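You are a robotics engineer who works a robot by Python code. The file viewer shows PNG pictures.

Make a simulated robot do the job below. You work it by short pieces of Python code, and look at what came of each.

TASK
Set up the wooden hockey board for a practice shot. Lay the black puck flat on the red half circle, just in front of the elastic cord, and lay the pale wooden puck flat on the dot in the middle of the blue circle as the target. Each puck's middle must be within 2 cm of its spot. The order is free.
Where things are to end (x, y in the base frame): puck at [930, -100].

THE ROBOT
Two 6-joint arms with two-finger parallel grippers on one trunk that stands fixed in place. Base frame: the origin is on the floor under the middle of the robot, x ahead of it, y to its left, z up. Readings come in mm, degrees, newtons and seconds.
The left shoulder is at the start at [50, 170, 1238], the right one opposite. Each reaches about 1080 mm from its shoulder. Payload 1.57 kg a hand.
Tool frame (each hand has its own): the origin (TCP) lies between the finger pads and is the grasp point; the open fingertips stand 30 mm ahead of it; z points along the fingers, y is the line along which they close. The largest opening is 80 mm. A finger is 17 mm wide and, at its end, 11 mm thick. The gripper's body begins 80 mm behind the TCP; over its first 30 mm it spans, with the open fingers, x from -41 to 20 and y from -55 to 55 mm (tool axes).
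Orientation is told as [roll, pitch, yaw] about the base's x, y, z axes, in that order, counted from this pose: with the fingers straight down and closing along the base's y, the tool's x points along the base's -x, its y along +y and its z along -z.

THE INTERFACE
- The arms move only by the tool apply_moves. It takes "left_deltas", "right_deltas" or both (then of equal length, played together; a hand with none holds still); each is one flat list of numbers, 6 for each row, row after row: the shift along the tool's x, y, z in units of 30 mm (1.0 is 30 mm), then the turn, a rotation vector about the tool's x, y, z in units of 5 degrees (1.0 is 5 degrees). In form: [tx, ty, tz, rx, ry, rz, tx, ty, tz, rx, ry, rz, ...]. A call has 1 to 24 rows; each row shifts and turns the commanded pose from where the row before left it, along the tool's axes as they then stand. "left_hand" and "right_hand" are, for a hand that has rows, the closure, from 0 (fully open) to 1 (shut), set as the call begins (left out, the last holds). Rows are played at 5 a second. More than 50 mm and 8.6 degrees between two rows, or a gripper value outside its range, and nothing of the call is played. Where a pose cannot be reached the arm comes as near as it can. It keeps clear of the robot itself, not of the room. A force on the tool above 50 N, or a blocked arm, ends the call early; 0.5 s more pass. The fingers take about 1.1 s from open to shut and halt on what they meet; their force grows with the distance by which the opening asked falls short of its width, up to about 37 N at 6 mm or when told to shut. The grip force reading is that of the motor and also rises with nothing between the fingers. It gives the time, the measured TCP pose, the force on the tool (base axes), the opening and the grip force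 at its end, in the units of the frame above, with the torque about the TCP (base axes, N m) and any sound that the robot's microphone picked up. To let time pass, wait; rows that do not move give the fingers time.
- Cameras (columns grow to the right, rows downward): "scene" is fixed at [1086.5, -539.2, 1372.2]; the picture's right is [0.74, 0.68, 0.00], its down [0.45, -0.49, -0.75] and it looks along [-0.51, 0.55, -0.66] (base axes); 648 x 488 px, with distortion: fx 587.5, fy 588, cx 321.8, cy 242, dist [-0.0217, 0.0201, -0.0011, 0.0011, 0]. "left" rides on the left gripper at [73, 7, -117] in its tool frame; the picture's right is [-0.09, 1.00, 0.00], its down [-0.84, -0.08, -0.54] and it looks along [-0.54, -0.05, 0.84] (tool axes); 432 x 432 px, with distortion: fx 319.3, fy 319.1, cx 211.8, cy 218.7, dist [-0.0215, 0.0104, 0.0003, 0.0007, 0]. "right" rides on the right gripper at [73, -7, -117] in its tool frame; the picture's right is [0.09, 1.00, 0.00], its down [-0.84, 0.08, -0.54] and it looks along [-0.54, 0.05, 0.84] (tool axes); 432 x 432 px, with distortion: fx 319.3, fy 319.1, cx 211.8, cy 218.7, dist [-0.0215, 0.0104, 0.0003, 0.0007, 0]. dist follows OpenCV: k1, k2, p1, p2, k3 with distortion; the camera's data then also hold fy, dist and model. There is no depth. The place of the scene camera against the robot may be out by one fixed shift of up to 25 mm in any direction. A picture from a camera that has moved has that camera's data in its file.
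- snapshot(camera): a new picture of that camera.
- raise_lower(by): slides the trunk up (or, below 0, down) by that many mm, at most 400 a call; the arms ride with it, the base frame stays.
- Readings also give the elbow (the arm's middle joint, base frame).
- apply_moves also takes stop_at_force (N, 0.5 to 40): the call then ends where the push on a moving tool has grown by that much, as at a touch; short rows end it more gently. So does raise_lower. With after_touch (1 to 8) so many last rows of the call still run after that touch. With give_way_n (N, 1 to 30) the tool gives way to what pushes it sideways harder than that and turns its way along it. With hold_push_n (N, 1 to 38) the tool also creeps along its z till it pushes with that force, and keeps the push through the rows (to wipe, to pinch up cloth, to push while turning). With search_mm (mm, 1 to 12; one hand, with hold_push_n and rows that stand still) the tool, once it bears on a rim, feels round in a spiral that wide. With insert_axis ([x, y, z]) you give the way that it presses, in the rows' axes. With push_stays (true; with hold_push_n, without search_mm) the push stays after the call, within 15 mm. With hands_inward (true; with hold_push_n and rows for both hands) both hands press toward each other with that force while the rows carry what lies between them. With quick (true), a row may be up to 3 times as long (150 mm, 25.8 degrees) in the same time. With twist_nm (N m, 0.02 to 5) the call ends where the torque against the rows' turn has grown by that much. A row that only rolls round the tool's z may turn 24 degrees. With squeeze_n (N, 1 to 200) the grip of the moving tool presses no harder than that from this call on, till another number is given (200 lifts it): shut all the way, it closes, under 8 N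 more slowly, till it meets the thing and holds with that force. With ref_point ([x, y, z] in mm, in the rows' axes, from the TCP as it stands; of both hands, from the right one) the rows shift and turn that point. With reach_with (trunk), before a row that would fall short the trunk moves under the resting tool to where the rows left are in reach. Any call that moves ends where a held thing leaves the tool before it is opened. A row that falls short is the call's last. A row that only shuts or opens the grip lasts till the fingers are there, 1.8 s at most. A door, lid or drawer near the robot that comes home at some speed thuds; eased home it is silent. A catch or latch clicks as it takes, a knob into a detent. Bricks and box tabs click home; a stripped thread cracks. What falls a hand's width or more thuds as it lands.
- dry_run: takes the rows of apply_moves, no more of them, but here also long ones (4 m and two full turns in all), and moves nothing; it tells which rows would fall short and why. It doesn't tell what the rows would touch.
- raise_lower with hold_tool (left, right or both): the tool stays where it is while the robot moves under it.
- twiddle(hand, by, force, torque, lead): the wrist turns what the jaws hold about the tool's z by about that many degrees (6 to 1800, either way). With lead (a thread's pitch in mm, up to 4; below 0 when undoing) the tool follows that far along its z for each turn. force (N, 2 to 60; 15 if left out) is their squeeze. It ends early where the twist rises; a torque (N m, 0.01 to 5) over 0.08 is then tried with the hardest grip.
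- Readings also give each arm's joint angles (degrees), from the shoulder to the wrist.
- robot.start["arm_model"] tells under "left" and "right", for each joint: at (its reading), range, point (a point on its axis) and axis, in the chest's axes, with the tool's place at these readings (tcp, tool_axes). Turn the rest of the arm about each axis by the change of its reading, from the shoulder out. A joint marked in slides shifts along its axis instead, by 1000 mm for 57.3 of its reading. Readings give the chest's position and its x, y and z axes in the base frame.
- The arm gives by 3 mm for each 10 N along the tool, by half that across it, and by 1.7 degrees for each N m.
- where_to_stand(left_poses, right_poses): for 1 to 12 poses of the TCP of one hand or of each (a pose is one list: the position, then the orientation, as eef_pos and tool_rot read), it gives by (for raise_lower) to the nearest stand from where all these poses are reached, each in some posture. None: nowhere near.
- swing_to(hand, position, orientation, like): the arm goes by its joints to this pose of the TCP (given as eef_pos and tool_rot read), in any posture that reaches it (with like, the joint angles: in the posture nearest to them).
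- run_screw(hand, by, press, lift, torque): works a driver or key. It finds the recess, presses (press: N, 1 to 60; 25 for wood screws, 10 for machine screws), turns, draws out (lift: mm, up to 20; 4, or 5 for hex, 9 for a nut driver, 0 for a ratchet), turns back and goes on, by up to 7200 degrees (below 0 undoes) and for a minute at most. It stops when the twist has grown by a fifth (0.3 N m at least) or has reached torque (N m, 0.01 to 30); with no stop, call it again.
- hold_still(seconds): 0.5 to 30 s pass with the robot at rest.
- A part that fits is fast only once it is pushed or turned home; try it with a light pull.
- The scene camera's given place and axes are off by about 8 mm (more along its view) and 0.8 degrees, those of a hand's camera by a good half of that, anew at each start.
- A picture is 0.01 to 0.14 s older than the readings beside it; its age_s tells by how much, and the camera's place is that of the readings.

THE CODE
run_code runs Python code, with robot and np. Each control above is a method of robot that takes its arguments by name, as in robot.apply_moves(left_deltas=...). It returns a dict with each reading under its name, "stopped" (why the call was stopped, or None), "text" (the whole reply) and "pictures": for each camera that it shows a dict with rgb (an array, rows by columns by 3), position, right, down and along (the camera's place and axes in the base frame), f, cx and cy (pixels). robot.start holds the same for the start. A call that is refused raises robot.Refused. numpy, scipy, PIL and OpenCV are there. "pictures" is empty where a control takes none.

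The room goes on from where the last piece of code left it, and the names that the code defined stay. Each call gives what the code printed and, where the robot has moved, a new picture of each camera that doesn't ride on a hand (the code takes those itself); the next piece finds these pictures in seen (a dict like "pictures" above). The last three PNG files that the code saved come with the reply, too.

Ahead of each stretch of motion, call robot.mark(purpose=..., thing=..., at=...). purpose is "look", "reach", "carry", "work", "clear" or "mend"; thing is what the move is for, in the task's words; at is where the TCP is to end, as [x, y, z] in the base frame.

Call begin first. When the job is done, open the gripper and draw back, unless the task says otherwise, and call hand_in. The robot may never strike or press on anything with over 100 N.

Request:
begin()

```text
The code runs in /workdir/runs/start0.
clock: 0.0
left_eef_pos: [794.3, 169.4, 1016.9]
left_tool_rot: [-0.1, 0.1, 0.1]
left_ft_force: [0.1, 0.2, -0.4]
left_torque: [-0.02, 0.02, -0.01]
left_gripper_width: 80.1
left_grip_force: 0.0
left_joint angles: [0.0, 0.0, 9.1, 10.5, 0.0, -90.0, 0.0]
left_elbow: [692.4, 171.2, 1237.4]
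right_eef_pos: [673.5, -376.6, 1017.0]
right_tool_rot: [0.0, -0.1, 0.1]
right_ft_force: [-1.2, -0.4, -0.1]
right_torque: [0.01, -0.03, 0.0]
right_gripper_width: 80.2
right_grip_force: 0.1
right_joint angles: [18.4, 0.0, 7.5, 7.1, 0.0, -89.9, -18.3]
right_elbow: [575.6, -343.7, 1238.3]
trunk travel left (down, up): [-743.0, 227.0]
chest position: [0.2, 0.1, 1236.4]
chest axes: [[1.0, 0.0, -0.0008], [0.0, 1.0, 0.0003], [0.0008, -0.0003, 1.0]]
at 0 s; pictures: scene
```

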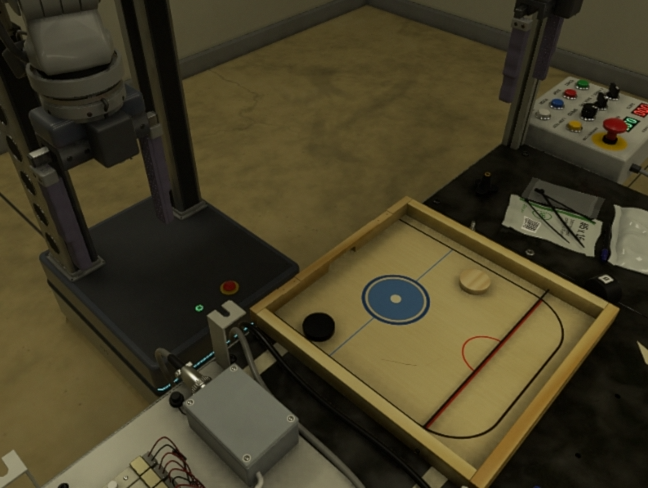

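```python
import numpy as np, cv2
from PIL import Image
print(robot.start.keys())
for k,v in robot.start.items():
    if k not in('pictures','text'): print(k, v)
P=robot.start['pictures']
for k,v in P.items():
    print(k,{a:(b if a!='rgb' else b.shape) for a,b in v.items()})
sc=P['scene']
im=Image.fromarray(sc['rgb'])
im.crop((230,170,648,488)).resize((1254,954),Image.LANCZOS).save('s.png')
for c in ('left','right'):
    r=robot.snapshot(camera=c)
    p=r['pictures'][c]
    print({a:(b if a!='rgb' else b.shape) for a,b in p.items()})
    Image.fromarray(p['rgb']).resize((864,864),Image.LANCZOS).save(c+'.png')
```

```text
dict_keys(['stopped', 'text', 'clock', 'left_eef_pos', 'left_tool_rot', 'left_ft_force', 'left_torque', 'left_gripper_width', 'left_grip_force', 'left_joint angles', 'left_elbow', 'right_eef_pos', 'right_tool_rot', 'right_ft_force', 'right_torque', 'right_gripper_width', 'right_grip_force', 'right_joint angles', 'right_elbow', 'trunk travel left (down, up)', 'chest position', 'chest axes', 'pictures', 'arm_model'])
stopped None
clock 0.0
left_eef_pos [794.3, 169.4, 1016.9]
left_tool_rot [-0.1, 0.1, 0.1]
left_ft_force [0.1, 0.2, -0.4]
left_torque [-0.02, 0.02, -0.01]
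left_gripper_width 80.1
left_grip_force 0.0
left_joint angles [0.0, 0.0, 9.1, 10.5, 0.0, -90.0, 0.0]
left_elbow [692.4, 171.2, 1237.4]
right_eef_pos [673.5, -376.6, 1017.0]
right_tool_rot [0.0, -0.1, 0.1]
right_ft_force [-1.2, -0.4, -0.1]
right_torque [0.01, -0.03, 0.0]
right_gripper_width 80.2
right_grip_force 0.1
right_joint angles [18.4, 0.0, 7.5, 7.1, 0.0, -89.9, -18.3]
right_elbow [575.6, -343.7, 1238.3]
trunk travel left (down, up) [-743.0, 227.0]
chest position [0.2, 0.1, 1236.4]
chest axes [[1.0, 0.0, -0.0008], [0.0, 1.0, 0.0003], [0.0008, -0.0003, 1.0]]
arm_model {'left': {'at': [0.0, 0.0, 9.1, 10.53, 0.0, -90.01, 0.0], 'range': [[-107.0, 107.0], [0.0, 0.0], [0.0, 14.0], [0.0, 14.0], [-164.0, 164.0], [-115.0, 115.0], [-172.0, 172.0]], 'point': [[49.1, 170.3, -109.3], [49.0, 170.4, 0.7], [487.8, 170.4, 1.0], [691.6, 170.4, 1.2], [691.6, 170.4, 1.2], [791.6, 170.4, 1.3], [791.7, 170.3, -63.7]], 'axis': [[-0.0008, 0.0003, 1.0], [0.0, 0.0, 0.0], [1.0, 0.0, 0.0008], [1.0, 0.0, 0.0008], [-1.0, 0.0, -0.0008], [0.0, -1.0, 0.0002], [-0.0007, 0.0002, 1.0]], 'slides': [False, False, True, True, False, False, False], 'tcp': [791.8, 170.3, -218.8], 'tool_axes': [[-1.0, 0.0, -0.0007], [0.0, 1.0, -0.0002], [0.0007, -0.0002, -1.0]]}, 'right': {'at': [18.36, 0.0, 7.54, 7.09, -0.04, -89.9, -18.33], 'range': [[-107.0, 107.0], [0.0, 0.0], [0.0, 14.0], [0.0, 14.0], [-164.0, 164.0], [-115.0, 115.0], [-172.0, 172.0]], 'point': [[49.1, -169.7, -109.2], [49.0, -169.6, 0.8], [439.7, -299.3, 1.1], [576.0, -344.5, 1.2], [576.0, -344.5, 1.2], [671.0, -376.0, 1.3], [671.1, -376.1, -63.7]], 'axis': [[0.0008, -0.0003, -1.0], [0.0, 0.0, 0.0], [0.9491, -0.3149, 0.0008], [0.9491, -0.3149, 0.0008], [0.9491, -0.3149, 0.0008], [-0.3149, -0.9491, 0.0006], [0.0023, -0.0014, -1.0]], 'slides': [False, False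, True, True, False, False, False], 'tcp': [671.5, -376.3, -218.7], 'tool_axes': [[-1.0, 0.0004, -0.0023], [0.0004, 1.0, -0.0014], [0.0023, -0.0014, -1.0]]}}
scene {'position': array([1086.5, -539.2, 1372.2]), 'right': array([0.7353, 0.6777, 0.    ]), 'down': array([ 0.4495, -0.4877, -0.7484]), 'along': array([-0.5072,  0.5504, -0.6632]), 'f': 587.5, 'cx': 321.8, 'cy': 242.0, 'fy': 588.0, 'dist': array([-0.0217,  0.0201, -0.0011,  0.0011,  0.    ]), 'model': 'radial', 'age_s': 0.032, 'rgb': (488, 648, 3)}
right {'position': array([ 600.6, -383.5, 1132.8]), 'right': array([-0.093 ,  0.9957, -0.0016]), 'down': array([0.8368, 0.079 , 0.5418]), 'along': array([ 0.5395,  0.049 , -0.8405]), 'f': 319.3, 'cx': 211.8, 'cy': 218.7, 'fy': 319.1, 'dist': array([-0.0215,  0.0104,  0.0003,  0.0007,  0.    ]), 'model': 'radial', 'age_s': 0.048, 'rgb': (432, 432, 3)}
left {'position': array([ 719.2,  176.9, 1133.1]), 'right': array([ 0.0918,  0.9957, -0.001 ]), 'down': array([ 0.837 , -0.0766,  0.5417]), 'along': array([ 0.5394, -0.0506, -0.8406]), 'f': 319.3, 'cx': 211.8, 'cy': 218.7, 'fy': 319.1, 'dist': array([-0.0215,  0.0104,  0.0003,  0.0007,  0.    ]), 'model': 'radial', 'age_s': 0.049, 'rgb': (432, 432, 3)}
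{'position': array([ 719.2,  176.9, 1133.1]), 'right': array([ 0.0918,  0.9957, -0.001 ]), 'down': array([ 0.837 , -0.0766,  0.5417]), 'along': array([ 0.5394, -0.0506, -0.8406]), 'f': 319.3, 'cx': 211.8, 'cy': 218.7, 'fy': 319.1, 'dist': array([-0.0215,  0.0104,  0.0003,  0.0007,  0.    ]), 'model': 'radial', 'age_s': 0.049, 'rgb': (432, 432, 3)}
{'position': array([ 600.6, -383.5, 1132.8]), 'right': array([-0.093 ,  0.9957, -0.0016]), 'down': array([0.8368, 0.079 , 0.5418]), 'along': array([ 0.5395,  0.049 , -0.8405]), 'f': 319.3, 'cx': 211.8, 'cy': 218.7, 'fy': 319.1, 'dist': array([-0.0215,  0.0104,  0.0003,  0.0007,  0.    ]), 'model': 'radial', 'age_s': 0.048, 'rgb': (432, 432, 3)}
at 0 s; pictures: s.png, left.png, right.png
```

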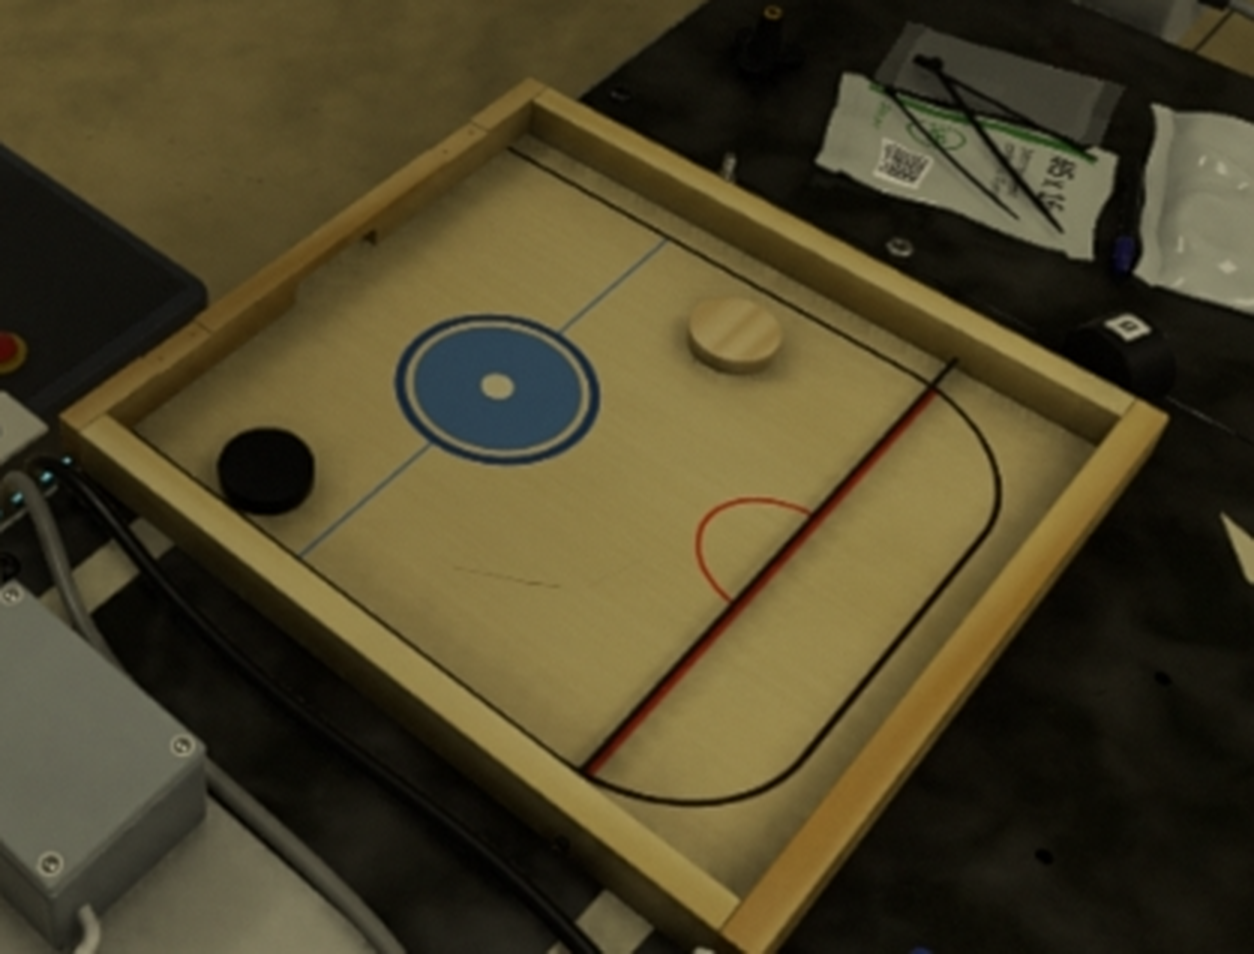

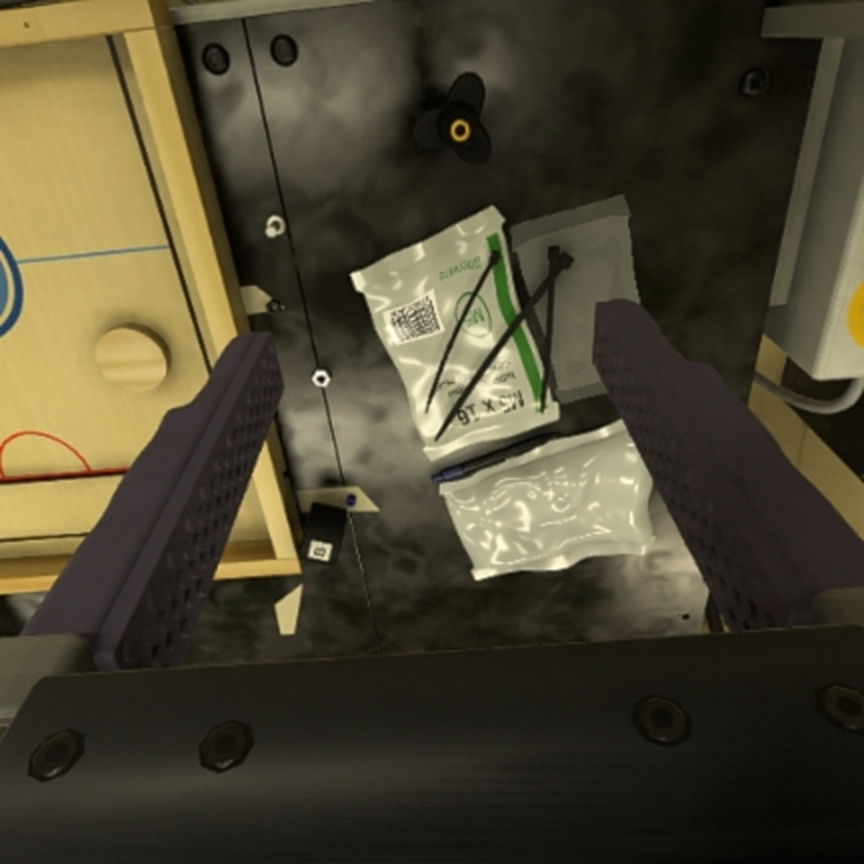

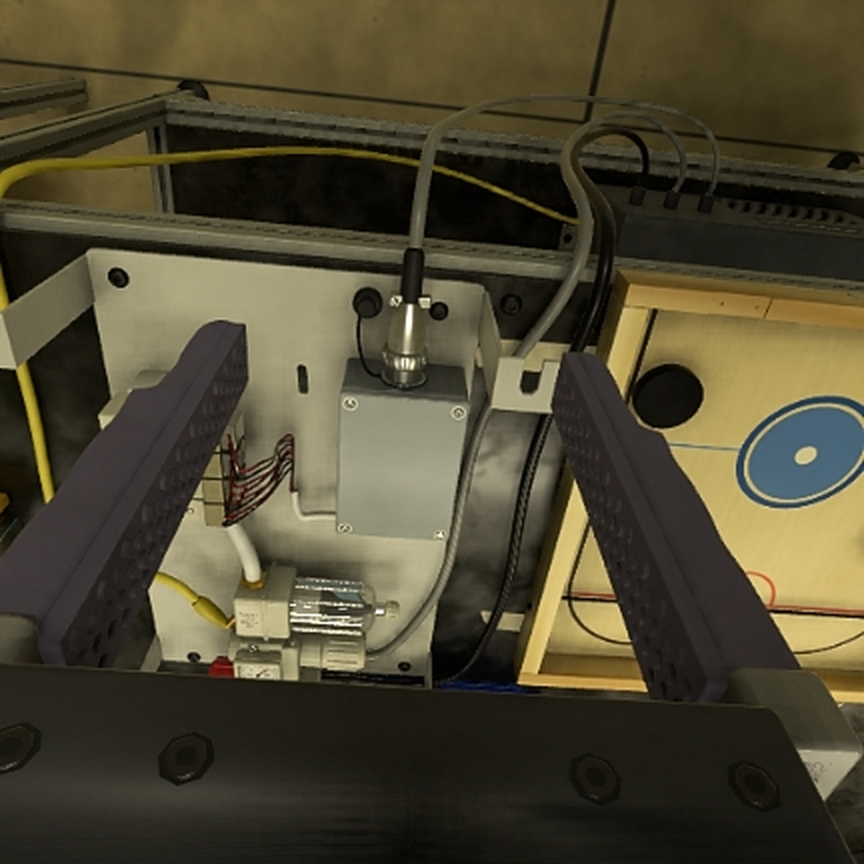

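```python
cams={'scene':sc,'left':robot.snapshot(camera='left')['pictures']['left'],'right':robot.snapshot(camera='right')['pictures']['right']}
def K(p): return np.array([[p['f'],0,p['cx']],[0,p['fy'],p['cy']],[0,0,1]])
def ray(p,uv):
    n=cv2.undistortPoints(np.array([[uv]],float),K(p),np.array(p['dist']))[0,0]
    d=n[0]*np.array(p['right'])+n[1]*np.array(p['down'])+np.array(p['along'])
    return np.array(p['position']),d/np.linalg.norm(d)
def onz(p,uv,z):
    o,d=ray(p,uv); return o+d*(z-o[2])/d[2]
def proj(p,X):
    R=np.array([p['right'],p['down'],p['along']])
    Xc=(np.atleast_2d(X)-p['position'])@R.T
    return cv2.projectPoints(Xc,np.zeros(3),np.zeros(3),K(p),np.array(p['dist']))[0][:,0]
def tri(*obs):
    A=np.zeros((3,3));b=np.zeros(3);rs=[]
    for p,uv in obs:
        o,d=ray(p,uv);M=np.eye(3)-np.outer(d,d);A+=M;b+=M@o;rs.append((o,M))
    X=np.linalg.solve(A,b)
    return X.round(1),[round(float(np.linalg.norm(M@(X-o))),1) for o,M in rs]
S=lambda u,v:(cams['scene'],(230+(u+.5)/3-.5,170+(v+.5)/3-.5))
L=lambda u,v:(cams['left'],((u+.5)/2-.5,(v+.5)/2-.5))
Rr=lambda u,v:(cams['right'],((u+.5)/2-.5,(v+.5)/2-.5))
print('dot',tri(S(497,386),Rr(806,455)))
print('black top',tri(S(266,463),Rr(667,392)))
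print('pale top',tri(S(735,328),L(130,358)))
print('blue line left end',tri(S(667,240),L(168,247)))
print('arc left end',tri(S(812,513),L(90,470)))
print('arc right end',tri(S(732,602),L(0,478)))
print('corner near right top',tri(S(62,417),Rr(617,270)))
print('corner far left top',tri(S(1167,417),L(301,570)))
print('corner near left top',tri(S(532,79),L(160,-3)))
print('nut',tri(S(899,246),L(321,378)))
def crop(p,box,s,name):
    im=Image.fromarray(p['rgb']).crop(box); im.resize((im.width*s,im.height*s),Image.BICUBIC).save(name)
crop(cams['right'],(252,120,432,360),5,'r.png')
crop(cams['left'],(0,0,180,310),4,'l.png')
```

```text
dot (array([ 805.7, -107.9,  807.9]), [16.0, 16.0])
black top (array([ 765.3, -213.7,  818. ]), [16.9, 16.9])
pale top (array([858.8,   3.3, 816.5]), [3.4, 3.4])
blue line left end (array([801.9,  39.7, 810. ]), [2.3, 2.3])
arc left end (array([935.9, -55.8, 805.4]), [1.7, 1.7])
arc right end (array([ 935.9, -116. ,  806. ]), [1.3, 1.3])
corner near right top (array([ 694.8, -263.4,  833.3]), [19.1, 19.1])
corner far left top (array([1021.6,   68.8,  823.6]), [5.9, 5.9])
corner near left top (array([698. ,  74.4, 832.1]), [0.6, 0.6])
nut (array([884.4, 105.3, 811.9]), [4.7, 4.7])
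at 0 s; pictures: r.png, l.png
```

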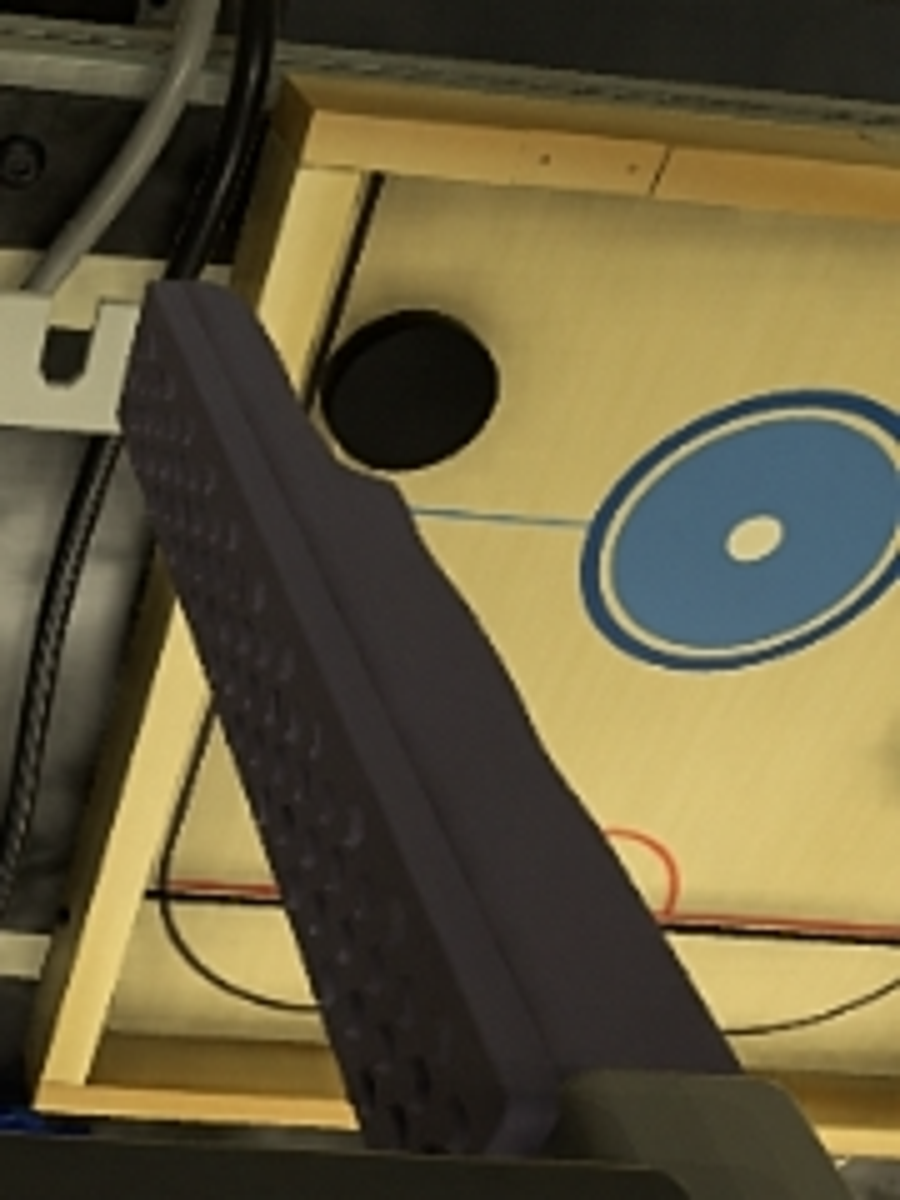

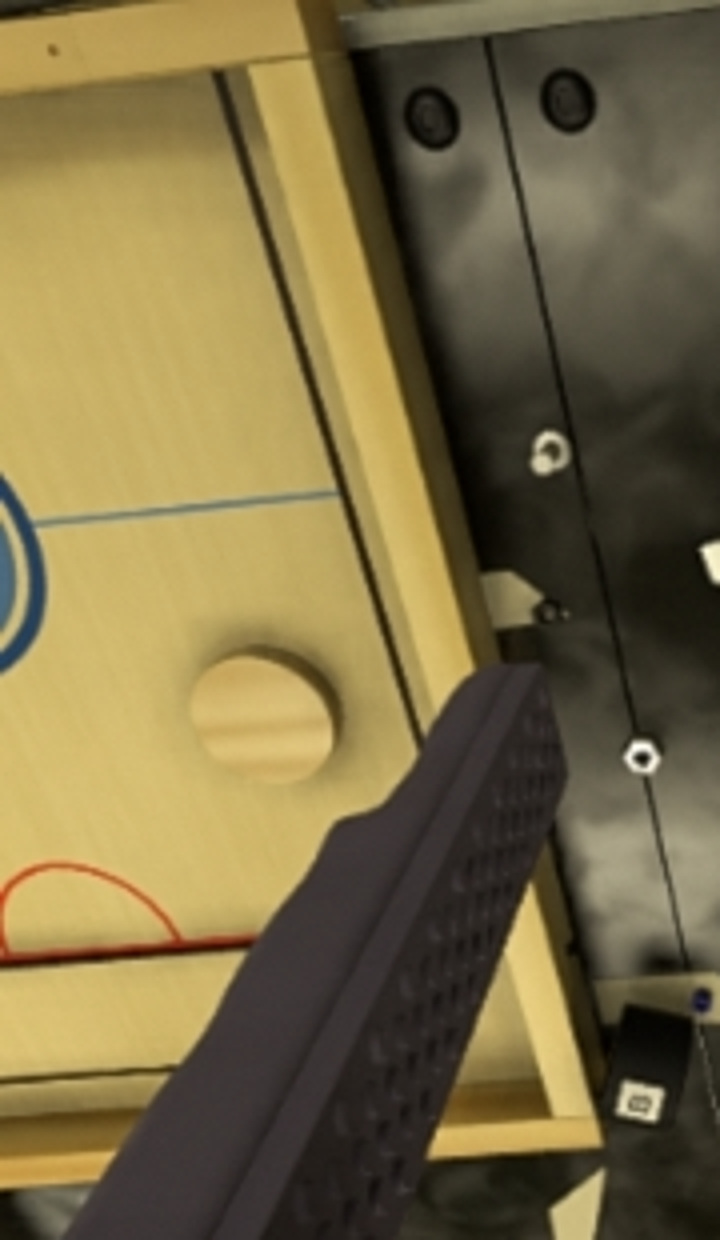

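```python
from scipy.optimize import least_squares
from scipy.spatial.transform import Rotation as Rot
def crop(p,box,s,name,g=1.0):
    a=p['rgb'].astype(float)/255
    a=(np.clip(a**g,0,1)*255).astype(np.uint8)
    im=Image.fromarray(a).crop(box); im.resize((im.width*s,im.height*s),Image.BICUBIC).save(name)
crop(cams['scene'],(240,250,440,380),6,'s1.png',0.6)
crop(cams['scene'],(430,240,630,400),6,'s2.png',0.7)
crop(cams['right'],(300,165,380,230),12,'r.png',0.5)
```

```text
at 0 s; pictures: s1.png, s2.png, r.png
```

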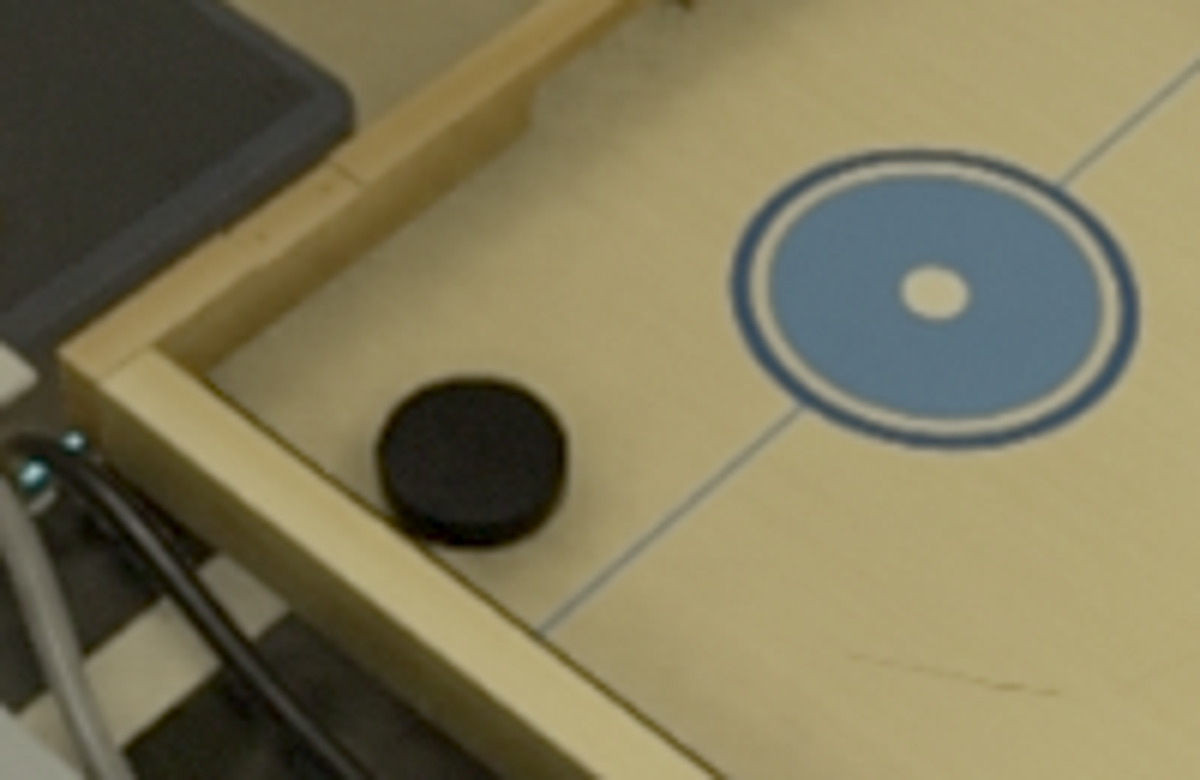

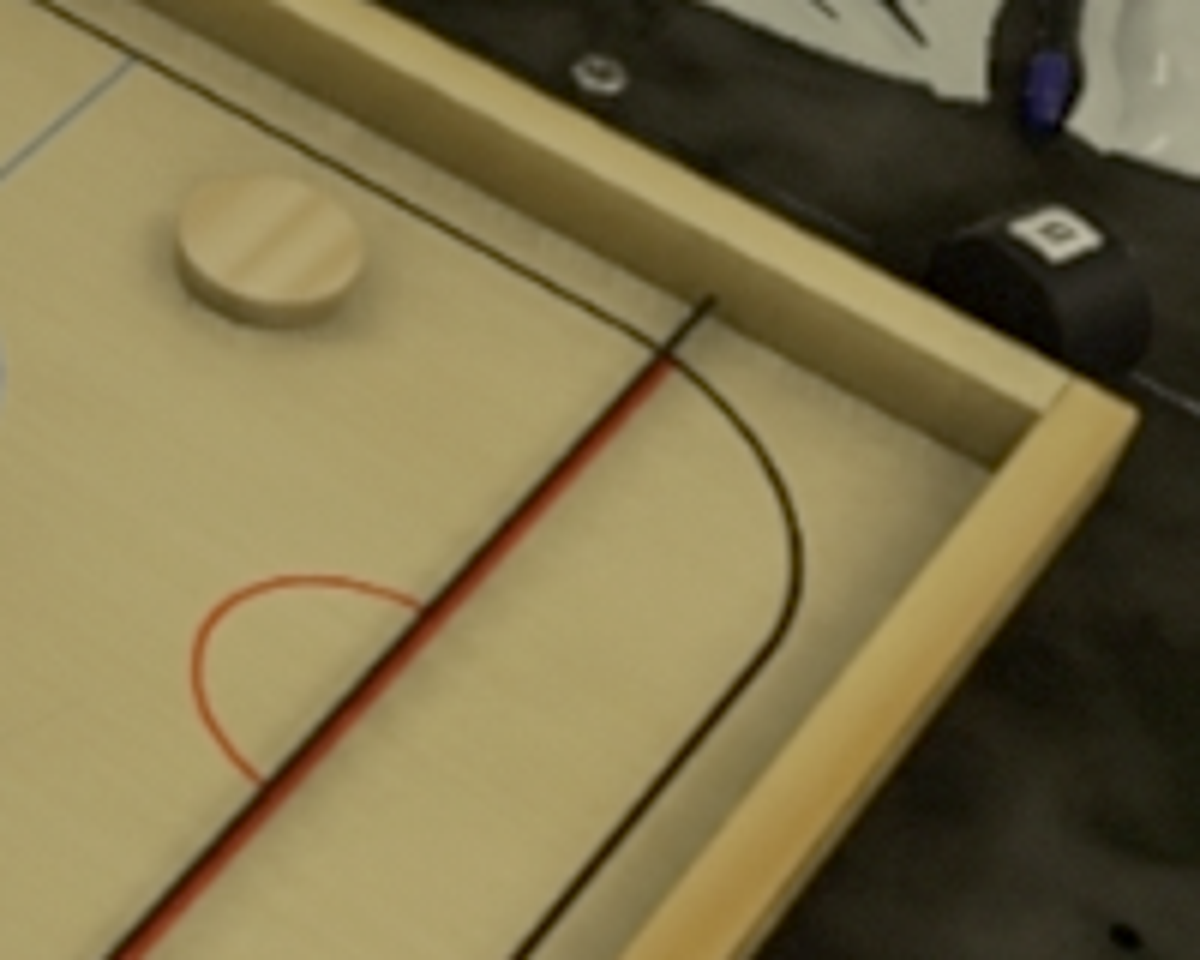

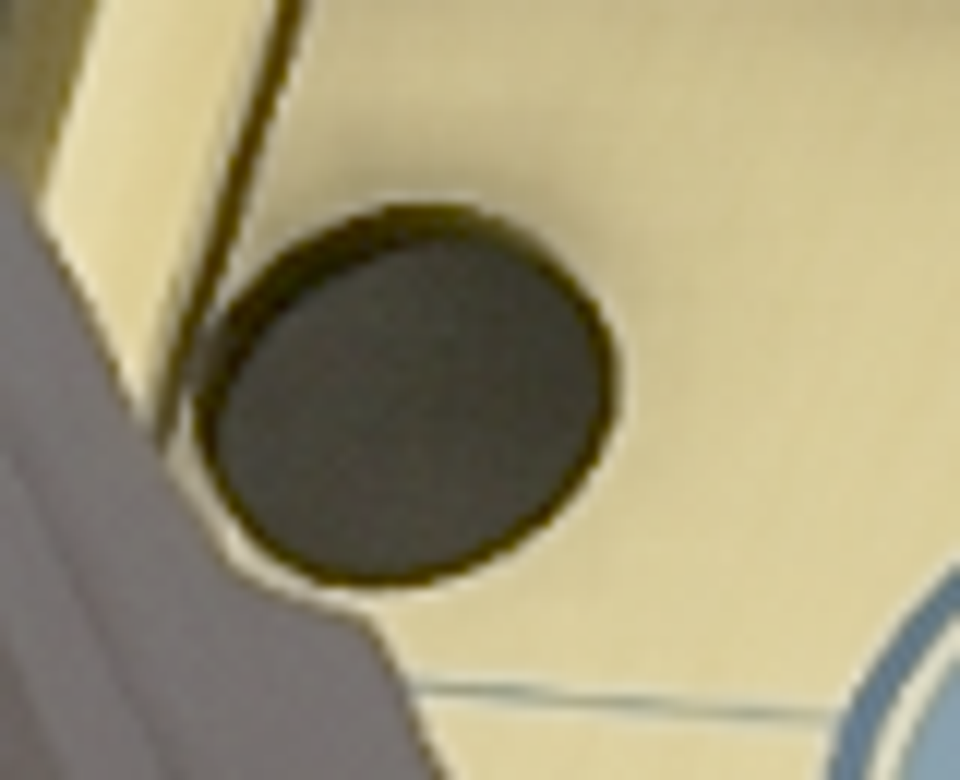

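```python
def cv(x0,y0,s): return lambda u,v:(x0+(u+.5)/s-.5,y0+(v+.5)/s-.5)
s0=cv(230,170,3);s1=cv(240,250,6);s2=cv(430,240,6);r1=cv(252,120,5);r2=cv(300,165,12);l1=cv(0,0,4);h2=cv(0,0,2)
F={
'dot':(dict(scene=s1(936,292),right=r1(754,538)),'floor'),
'ringR':(dict(scene=s1(802,407),right=r1(585,523)),'floor'),
'ringL':(dict(scene=s1(1061,187),left=l1(35,523)),'floor'),
'blueL':(dict(scene=s2(138,59),left=l1(340,492)),'floor'),
'arcL':(dict(scene=s2(436,613),left=l1(180,941),right=r1(667,915)),'floor'),
'arcR':(dict(scene=s2(273,790),left=l1(7,953)),'floor'),
'black':(dict(scene=s1(472,449),right=r2(418,410)),'puck'),
'pale':(dict(scene=s2(270,240),left=l1(262,720)),'puck'),
'cNR':(dict(scene=s1(60,352),right=r1(314,111)),'rim'),
'cNRin':(dict(scene=s1(153,345),right=r1(364,173)),'rim'),
'cNLin':(dict(scene=s0(531,102),left=l1(248,66)),'rim'),
'cFL':(dict(scene=s2(1138,412),left=l1(601,1146)),'rim'),
'cFLin':(dict(scene=s2(1040,415),left=l1(553,1116)),'rim'),
'cFRin':(dict(scene=s0(742,901),right=r1(87,1083)),'rim'),
'nut':(dict(scene=s2(599,73),left=l1(642,757)),None),
'B':(dict(scene=s2(1056,233),left=l1(639,1101)),None),
'seam':(dict(scene=s1(361,185),right=r1(651,194)),'rim'),
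}
def adj(p,x):
    q=dict(p);R=Rot.from_rotvec(np.radians(x[3:6])).as_matrix()
    q['position']=p['position']+x[:3]
    for k in('right','down','along'):q[k]=R@p[k]
    return q
names=list(F);cn=['scene','left','right']
X0=np.array([tri(*[(cams[c],uv) for c,uv in F[n][0].items()])[0] for n in names])
zs=['floor','puck','rim']
def res(x):
    cs={c:adj(cams[c],x[6*i:6*i+6]) for i,c in enumerate(cn)}
    Z=dict(zip(zs,x[18:21]));X=x[21:].reshape(-1,3);r=[]
    for n,Xi in zip(names,X):
        for c,uv in F[n][0].items(): r+=list((proj(cs[c],Xi)[0]-uv)/0.6)
        if F[n][1]: r.append((Xi[2]-Z[F[n][1]])/0.7)
    r+=list(x[0:3]/13)+list(x[3:6]/0.5)
    for i in(6,12): r+=list(x[i:i+3]/2.7)+list(x[i+3:i+6]/0.3)
    return np.array(r)
o=least_squares(res,np.r_[np.zeros(18),806,818,830,X0.ravel()])
np.set_printoptions(suppress=True,precision=1,linewidth=150)
print(o.cost,o.x[:18].reshape(3,6).round(2),o.x[18:21])
cov=np.linalg.inv(o.jac.T@o.jac);sd=np.sqrt(np.diag(cov))
for i,n in enumerate(names):print(n,o.x[21+3*i:24+3*i],sd[21+3*i:24+3*i])
cs={c:adj(cams[c],o.x[6*i:6*i+6]) for i,c in enumerate(cn)}
zf,zp,zr=o.x[18:21]
print('black edges',[onz(cs['scene'],s1(*a),zp) for a in[(377,452),(568,452),(472,376)]])
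print('pale edges',[onz(cs['scene'],s2(*a),zp) for a in[(177,238),(364,243),(270,175),(270,306)]])
print('arc',[onz(cs['scene'],s2(*a),zf) for a in[(196,670),(225,600),(310,580)]])
print('cord',[onz(cs['scene'],s2(*a),zf+6) for a in[(715,297),(118,950)]])
print('redline',[onz(cs['scene'],s2(*a),zf) for a in[(670,365),(135,955)]])
print(res(o.x).round(1))
```

```text
9.659276472234144 [[ 13.6 -19.1 -13.2   0.   -0.4   0.7]
 [  3.4  -1.3  -1.2   0.   -0.1   0. ]
 [ -4.    2.2   1.8   0.3   0.1   0.2]] [785.5 794.3 807.2]
dot [ 809.4 -104.   785.5] [2.6 2.5 3.8]
ringR [ 809.3 -150.6  785.4] [2.6 2.5 3.8]
ringL [809.5 -58.4 785.4] [2.7 2.5 3.7]
blueL [809.4  28.7 785.4] [2.7 2.6 3.7]
arcL [950.4 -71.  785.7] [3.3 2.6 3.8]
arcR [ 949.9 -131.7  785.7] [3.3 2.6 3.8]
black [ 771.3 -212.5  794.2] [2.5 2.4 3.7]
pale [869.9 -10.6 794.4] [2.9 2.5 3.6]
cNR [ 699.1 -261.   807.3] [2.3 2.5 3.6]
cNRin [ 711.6 -246.4  807.3] [2.3 2.4 3.6]
cNLin [711.7  45.6 806.9] [2.4 2.6 3.5]
cFL [1035.5   59.5  807.4] [3.9 2.9 3.5]
cFLin [1020.6   45.3  807. ] [3.8 2.8 3.5]
cFRin [1020.9 -247.1  807. ] [3.8 2.7 3.5]
nut [894.7  97.1 789.3] [3.1 2.8 3.8]
B [1003.    81.1  822.1] [3.7 2.9 3.5]
seam [ 710.  -182.7  807.4] [2.3 2.4 3.6]
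black edges [array([ 757.7, -226.6,  794.3]), array([ 786.4, -199.2,  794.3]), array([ 757.6, -197.9,  794.3])]
pale edges [array([854.5, -24.2, 794.3]), array([885.9,   3.6, 794.3]), array([858.6,   7.7, 794.3]), array([881.2, -27.8, 794.3])]
arc [array([ 922.3, -117. ,  785.5]), array([916.6, -97.6, 785.5]), array([926.5, -81. , 785.5])]
cord [array([950.6,  45.7, 791.5]), array([ 949.9, -186.9,  791.5])]
redline [array([951.7,  26.1, 785.5]), array([ 951.2, -181.7,  785.5])]
[-0.1  0.   0.1  0.1 -0.1 -0.5  0.4  0.5  0.4 -0.1 -0.3 -0.3  0.   0.3 -0.2 -0.6 -0.3  0.2  0.4 -0.1  0.2  0.4 -0.1 -0.3  0.3 -0.2  0.3  0.2  0.2
  0.  -0.4  0.3 -0.1 -0.1  0.   0.1 -0.1 -0.3  0.1  0.2  0.1  0.1  0.1  0.3  0.1 -0.2  0.2 -0.   0.3  0.2 -0.1  0.2  0.3 -0.4 -0.2  0.  -0.4  0.2
  0.1 -0.  -0.4  0.2  0.2 -0.3 -0.3 -0.  -0.3  0.1 -0.3 -0.5  0.1 -0.2  0.1 -0.  -0.  -0.1 -0.2  0.1  0.2  0.2  0.5 -0.2 -0.4 -0.4  0.2  1.  -1.5
 -1.   0.  -0.8  1.4  1.3 -0.5 -0.5  0.1 -0.2  0.1 -1.5  0.8  0.7  1.   0.3  0.7]
at 0 s; pictures: none, as the robot has not moved
```

```python
print('bracket',tri((cs['scene'],(222,326)),(cs['right'],h2(495,410))),tri((cs['scene'],(228,311)),(cs['right'],h2(530,393))))
print('box screws',tri((cs['scene'],(290,418)),(cs['right'],h2(440,535))),tri((cs['scene'],(234,368)),(cs['right'],h2(459,412))))
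print('table edge left',onz(cs['left'],h2(300,5),783),onz(cs['left'],h2(180,12),783))
print('knob',tri((cs['scene'],s0(772,12)),(cs['left'],h2(460,130))))
print(robot.where_to_stand(right_poses=[[771,-212,817,0,0,90],[926,-100,817,0,0,0],[870,-10,817,0,0,0],[809,-104,817,0,0,0]])['text'])
for dz in (20,40,60,100,200):
    print(dz,robot.dry_run(right_deltas=[0,0,dz/30,0,0,0])['text'])
print(robot.dry_run(right_deltas=[-98/30,165/30,0,0,0,-18],left_deltas=[220/30,0,0,0,0,0])['text'])
```

```text
bracket (array([ 744.6, -332.9,  873.4]), [0.7, 0.7]) (array([ 733.8, -316.9,  874.7]), [0.8, 0.8])
box screws (array([ 858.6, -345. ,  834.7]), [0.1, 0.1]) (array([ 770.6, -344. ,  833.6]), [0.1, 0.1])
table edge left [708.2 119.9 783. ] [705.6  64.6 783. ]
knob (array([763. , 188. , 814.7]), [0.1, 0.1])
by: None
20 right hand would fall short: row 1 (row 1: the arm can't take that pose from this posture; short by 20.0 mm and 0.0 degrees; no clear posture reaches the last pose from here; with reach_with the robot looks for a place from which the rows are in reach)
40 right hand would fall short: row 1 (row 1: the arm can't take that pose from this posture; short by 39.0 mm and 0.0 degrees; no clear posture reaches the last pose from here; with reach_with the robot looks for a place from which the rows are in reach)
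60 right hand would fall short: row 1 (row 1: the arm can't take that pose from this posture; short by 59.0 mm and 0.0 degrees; no clear posture reaches the last pose from here; with reach_with the robot looks for a place from which the rows are in reach)
100 right hand would fall short: row 1 (row 1: the arm can't take that pose from this posture; short by 99.0 mm and 0.0 degrees; the last pose is in reach with the trunk moved by -100.0 mm; with reach_with the robot looks for a place from which the rows are in reach)
200 right hand would fall short: row 1 (row 1: the arm can't take that pose from this posture; short by 199.0 mm and 0.0 degrees; the last pose is in reach with the trunk moved by -200.0 mm; with reach_with the robot looks for a place from which the rows are in reach)
every row is in reach
at 0 s; pictures: scene
```

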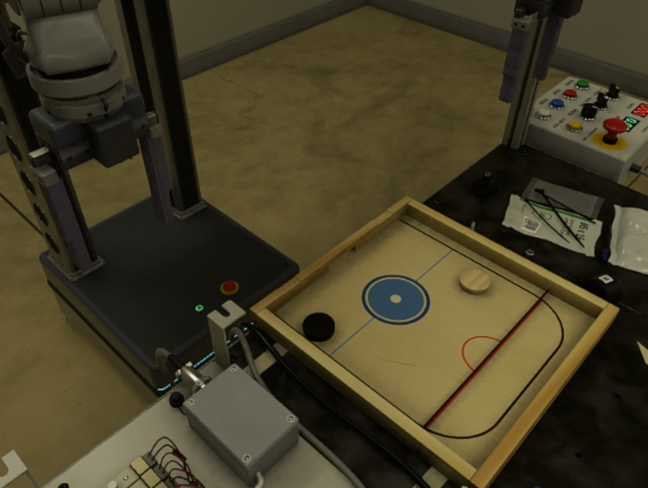

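```python
for p in [[771,-212,817,0,0,90],[771,-212,817,0,0,-90],[926,-100,817,0,0,0],[920,-100,817,0,0,0],[870,-10,817,0,0,0],[809,-104,817,0,0,0],[809,-104,1017,0,0,0],[809,-104,917,0,0,0],[809,-104,816.8,0,0,0]]:
    print(p,'R',robot.where_to_stand(right_poses=[p])['text'],'L',robot.where_to_stand(left_poses=[p])['text'])
for x,y in [(926,-100),(870,-10),(809,-104),(771,-212)]:
    print(x,y,robot.dry_run(right_deltas=[-(x-673.5)/30,(y+376.6)/30,0,0,0,0],left_deltas=[220/30,0,0,0,0,0])['text'])
```

```text
[771, -212, 817, 0, 0, 90] R by: -200.0 L by: None
[771, -212, 817, 0, 0, -90] R by: -200.0 L by: None
[926, -100, 817, 0, 0, 0] R by: None L by: None
[920, -100, 817, 0, 0, 0] R by: None L by: None
[870, -10, 817, 0, 0, 0] R by: None L by: None
[809, -104, 817, 0, 0, 0] R by: -200.0 L by: -200.0
[809, -104, 1017, 0, 0, 0] R by: 0.0 L by: 0.0
[809, -104, 917, 0, 0, 0] R by: -100.0 L by: -100.0
[809, -104, 816.8, 0, 0, 0] R by: -200.0 L by: -200.0
926 -100 right hand would fall short: row 1 (row 1: joint 2, 3 at its end (1 is at the shoulder); short by 5.0 mm and 0.0 degrees; no clear posture reaches the last pose from here; with reach_with the robot looks for a place from which the rows are in reach)
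870 -10 every row is in reach
809 -104 every row is in reach
771 -212 every row is in reach
at 0 s; pictures: scene
```

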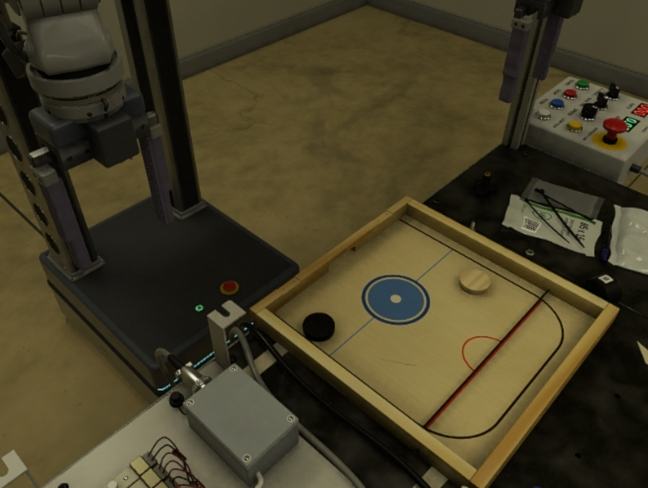

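```python
R0=np.diag([-1.,1,-1])
def Rm(rpy): return Rot.from_euler('xyz',rpy,degrees=True).as_matrix()@R0
st=dict(robot.start)
def upd(r):
    for k,v in r.items():
        if k not in('pictures',): st[k]=v
    print('stopped:',r['stopped'],'| t',r.get('clock'))
    for k in('right_eef_pos','right_tool_rot','right_ft_force','right_gripper_width','right_grip_force','left_eef_pos','left_ft_force'):
        print('  ',k,r.get(k))
    return r
def rows(hand,xy,rpy,n):
    p0=np.array(st[hand+'_eef_pos'],float);Ra=Rm(st[hand+'_tool_rot'])
    p1=np.array([xy[0],xy[1],p0[2]]);Rb=Ra if rpy is None else Rm(rpy)
    w=Rot.from_matrix(Ra.T@Rb).as_rotvec()
    v=np.array([min(1,(i+.7)/3,(n-i-.3)/3) for i in range(n)]);s=np.r_[0,np.cumsum(v)/v.sum()]
    out=[]
    for i in range(n):
        Ri=Ra@Rot.from_rotvec(w*s[i]).as_matrix();ds=s[i+1]-s[i]
        out+=list(Ri.T@(p1-p0)*ds/30)+list(np.degrees(w)*ds/5)
    return [float(a) for a in out]
print('post',onz(cs['scene'],(515,150),783),'edge',onz(cs['scene'],(430,196),783),onz(cs['scene'],(500,146),783))
rr=rows('right',(771.3,-213.4),(0,-2,90),14);ll=rows('left',(610,169.4),None,14)
print(np.abs(np.array(rr).reshape(-1,6)).max(0))
d=robot.dry_run(right_deltas=rr,left_deltas=ll);print(d['text'])
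```

```text
post [740.7 330.1 783. ] edge [710.  113.4 783. ] [714.4 323.  783. ]
[0.6 0.4 0.  0.  0.  1.6]
every row is in reach
at 0 s; pictures: scene
```

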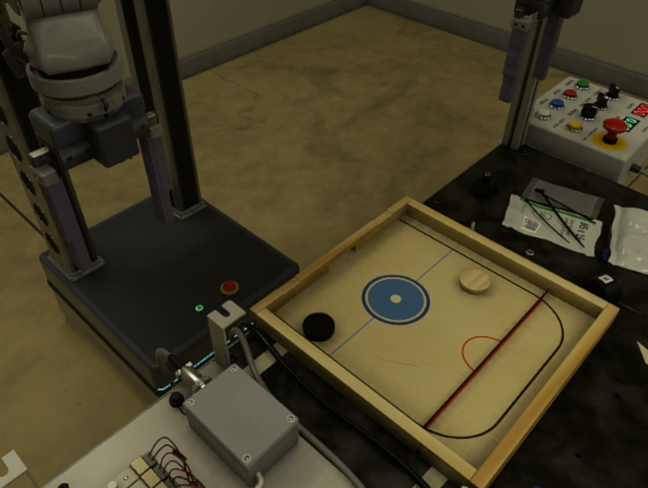

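```python
robot.mark(purpose='reach',thing='black puck',at=[771,-213,817])
r=upd(robot.apply_moves(right_deltas=rr,left_deltas=ll,right_hand=0.22))
A=robot.snapshot(camera='right')['pictures']['right']
print({a:b for a,b in A.items() if a!='rgb'})
crop(A,(0,0,432,432),3,'a.png')
print(proj(A,np.array([[771.3,-212.5,794.3],[809.4,-104,785.5],[869.9,-10.6,794.3]]))*3+1)
```

```text
stopped: None | t 3.8
   right_eef_pos [771.6, -212.3, 1016.8]
   right_tool_rot [0.1, -2.1, 89.9]
   right_ft_force [-1.0, 0.0, -0.4]
   right_gripper_width 62.1
   right_grip_force 0.0
   left_eef_pos [609.3, 171.9, 1017.6]
   left_ft_force [-0.6, 0.5, 0.9]
{'position': array([ 778.8, -291.2, 1132.5]), 'right': array([-1. , -0.1, -0. ]), 'down': array([-0.1,  0.8,  0.6]), 'along': array([-0. ,  0.6, -0.8]), 'f': 319.3, 'cx': 211.8, 'cy': 218.7, 'fy': 319.1, 'dist': array([-0.,  0.,  0.,  0.,  0.]), 'model': 'radial', 'age_s': 0.047}
[[640.2 275.8]
 [522.9 538.8]
 [383.  720.3]]
at 4 s; pictures: scene, a.png
```

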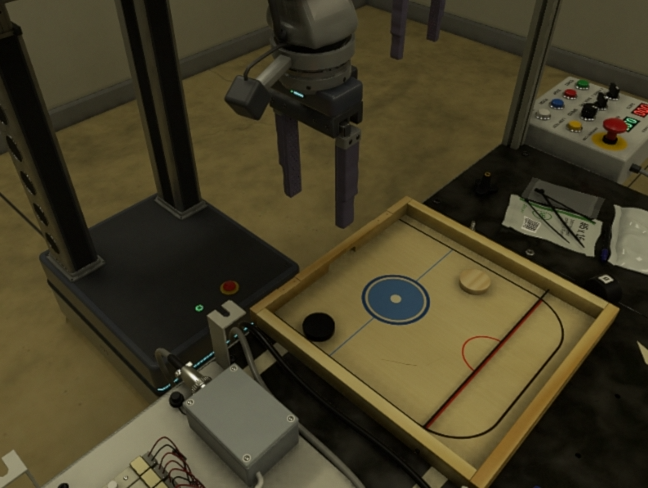

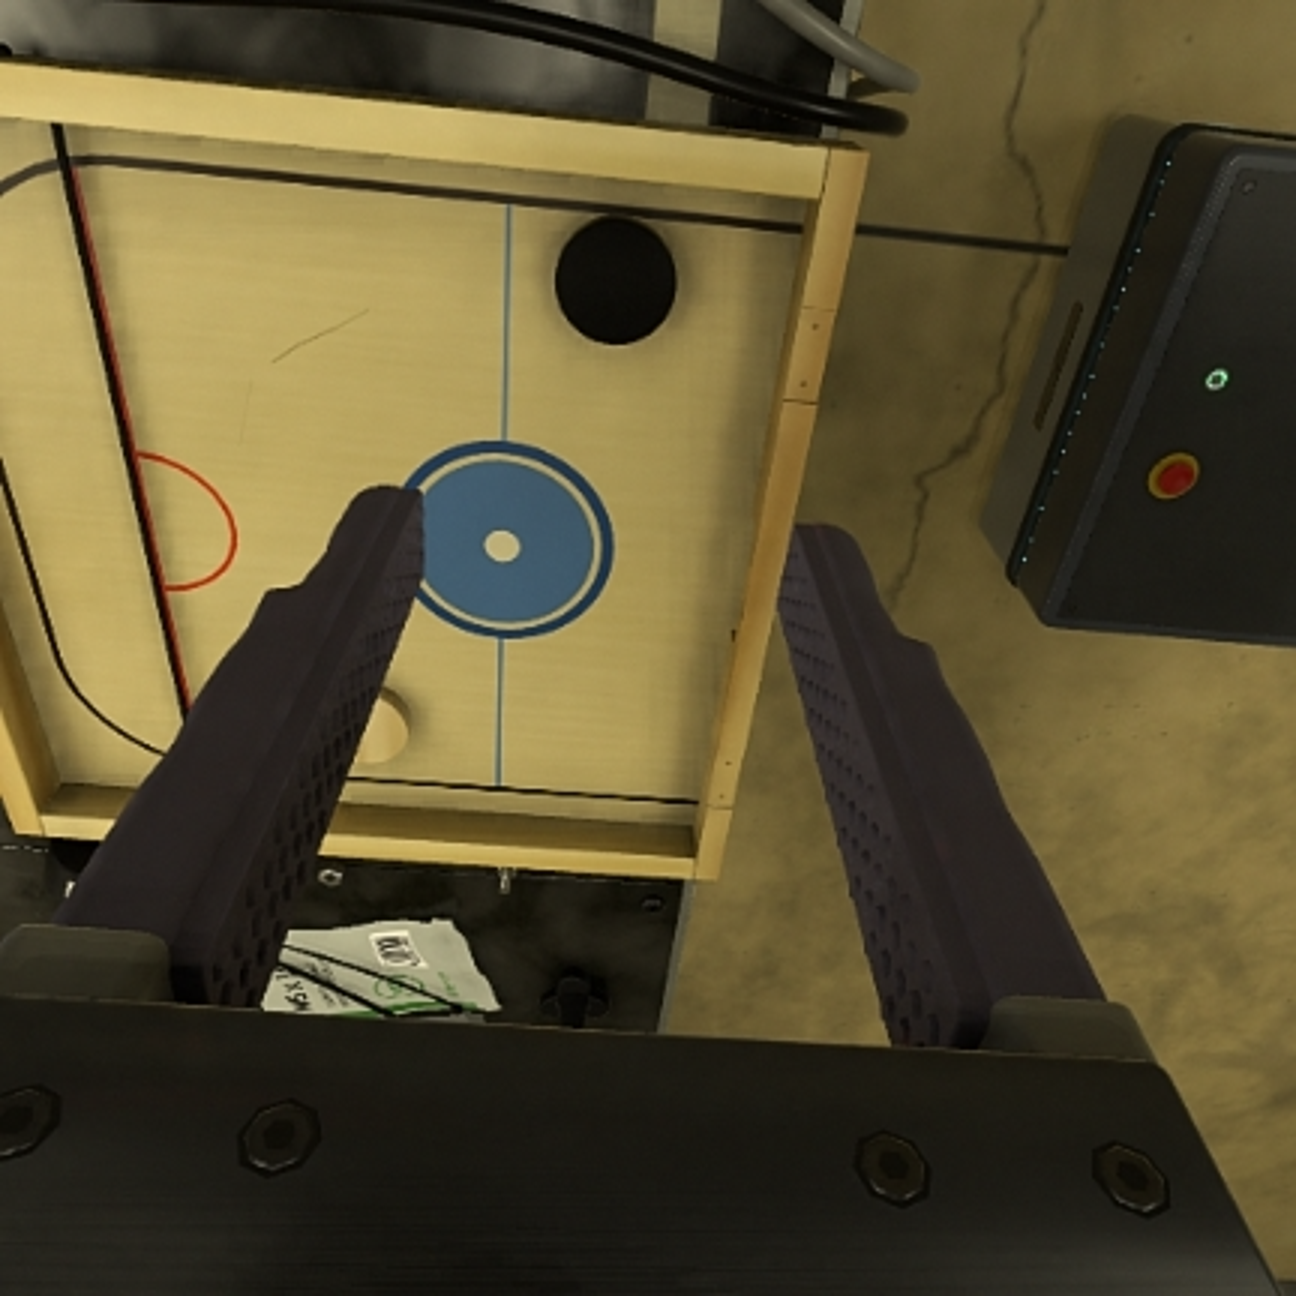

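```python
a3=cv(0,0,3)
views={'scene':('scene',cams['scene']),'left':('left',cams['left']),'right':('right',cams['right']),'A':('right',A)}
for n,uv in dict(dot=(502,545.5),ringR=(505,440),ringL=(501,638),blueL=(498,787),arcL=(165,587),arcR=(136,454),black=(615.5,283),cNR=(868,151),cNRin=(817,198),cNLin=(696,860),cFL=(15,833),cFLin=(42,815),nut=(329,877),seam=(782,400)).items():
    F[n][0]['A']=a3(*uv)
def adjc(p,x):
    B=np.array([p['right'],p['down'],p['along']]).T
    return adj(p,np.r_[B@x[:3],B@x[3:6]])
def bundle(show=True):
    global cs,Xs,Z,xb
    names=list(F);vn=list(views)
    X0=np.array([tri(*[(views[c][1],uv) for c,uv in F[n][0].items()])[0] for n in names])
    nv=len(vn)
    def mk(x):
        out={}
        for j,(v,(c,p)) in enumerate(views.items()):
            i=cn.index(c);out[v]=adj(adjc(p,x[6*i:6*i+6]),x[21+6*j:27+6*j])
        return out
    def res(x):
        cc=mk(x);Zz=dict(zip(zs,x[18:21]));X=x[21+6*nv:].reshape(-1,3);r=[]
        for n,Xi in zip(names,X):
            for c,uv in F[n][0].items(): r+=list((proj(cc[c],Xi)[0]-uv)/0.5)
            if F[n][1]: r.append((Xi[2]-Zz[F[n][1]])/0.7)
        r+=list(x[0:3]/13)+list(x[3:6]/0.5)
        for i in(6,12): r+=list(x[i:i+3]/2.7)+list(x[i+3:i+6]/0.35)
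        for j in range(nv): r+=list(x[21+6*j:24+6*j]/0.5)+list(x[24+6*j:27+6*j]/0.1)
        return np.array(r)
    o=least_squares(res,np.r_[np.zeros(18),786,795,807,np.zeros(6*nv),X0.ravel()],loss='soft_l1')
    xb=o.x;cs=mk(o.x);Z=dict(zip(zs,o.x[18:21]));Xs=dict(zip(names,o.x[21+6*nv:].reshape(-1,3)))
    sd=np.sqrt(np.diag(np.linalg.inv(o.jac.T@o.jac)))
    with np.printoptions(precision=2):
        print('cost',o.cost,'maxres',np.abs(res(o.x)).max());print(o.x[:18].reshape(3,6));print(o.x[21:21+6*nv].reshape(-1,6));print(Z,sd[18:21])
    for i,n in enumerate(names):print(n,Xs[n],sd[21+6*nv+3*i:24+6*nv+3*i])
bundle()
crop(seen['scene'],(260,90,380,240),7,'s1.png',0.6)
Rt=Rm(st['right_tool_rot']);p=np.array(st['right_eef_pos'])
for sy in(-1,1):
    print([((proj(cs['scene'],p+Rt@np.array([sx*8.5,sy*w,30]))[0]-[260,90])*7+3) for sx in(-1,1) for w in (31,42)])
    print('A',[((proj(cs['A'],p+Rt@np.array([sx*8.5,sy*w,30]))[0])*3+1) for sx in(-1,1) for w in (31,42)])
```

```text
cost 16.087553016595947 maxres 1.9263299701641685
[[-2.02 25.04 -7.67 -0.17 -0.26 -0.81]
 [-0.34  3.82  2.04 -0.08  0.05  0.01]
 [ 2.96 -0.54 -0.76 -0.01  0.63 -0.04]]
[[ 0.01 -0.02 -0.01 -0.   -0.01  0.02]
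 [ 0.09 -0.02 -0.01  0.   -0.01  0.  ]
 [-0.05  0.01  0.2   0.04 -0.02 -0.01]
 [-0.05  0.02 -0.19 -0.02 -0.02  0.03]]
{'floor': np.float64(787.9727413621348), 'puck': np.float64(796.8043424079351), 'rim': np.float64(809.8500268803317)} [3.84 3.81 3.67]
dot [ 810.4 -103.   788. ] [1.9 1.5 3.9]
ringR [ 810.2 -148.8  787.8] [1.8 1.4 3.9]
ringL [810.3 -57.2 787.7] [2.1 1.8 3.8]
blueL [810.2  29.8 787.9] [2.3 2.2 3.8]
arcL [950.8 -69.9 788.1] [3.  2.  3.9]
arcR [ 950.5 -130.3  788.3] [2.9 1.8 3.9]
black [ 772.9 -211.3  796.7] [1.5 1.1 3.8]
pale [870.5  -9.5 796.9] [2.6 2.1 3.8]
cNR [ 700.9 -260.   810.2] [1.  0.9 3.7]
cNRin [ 713.4 -245.6  810.1] [1.1 0.9 3.7]
cNLin [712.7  46.9 809.8] [1.9 2.2 3.7]
cFL [1035.7   60.2  810. ] [3.8 2.8 3.7]
cFLin [1020.5   46.6  809.6] [3.7 2.7 3.7]
cFRin [1021.2 -245.4  809.3] [3.4 2.1 3.8]
nut [895.5  97.8 791.8] [3.  2.7 3.8]
B [1003.1   82.   824.8] [3.7 2.8 3.6]
seam [ 712.1 -181.4  809.9] [1.2 1.1 3.7]
[array([605.7, 858. ]), array([663.3, 891.8]), array([525.8, 915.6]), array([583.5, 950.5])]
A [array([432.3, 587.8]), array([369.4, 582.7]), array([430.5, 498.7]), array([364.1, 493.1])]
[array([300.7, 678.9]), array([249.8, 649. ]), array([220.5, 730.9]), array([169.6, 700.1])]
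A [array([779.1, 615.7]), array([839.1, 620.6]), array([796.7, 530.1]), array([859.9, 535.6])]
at 4 s; pictures: s1.png
```

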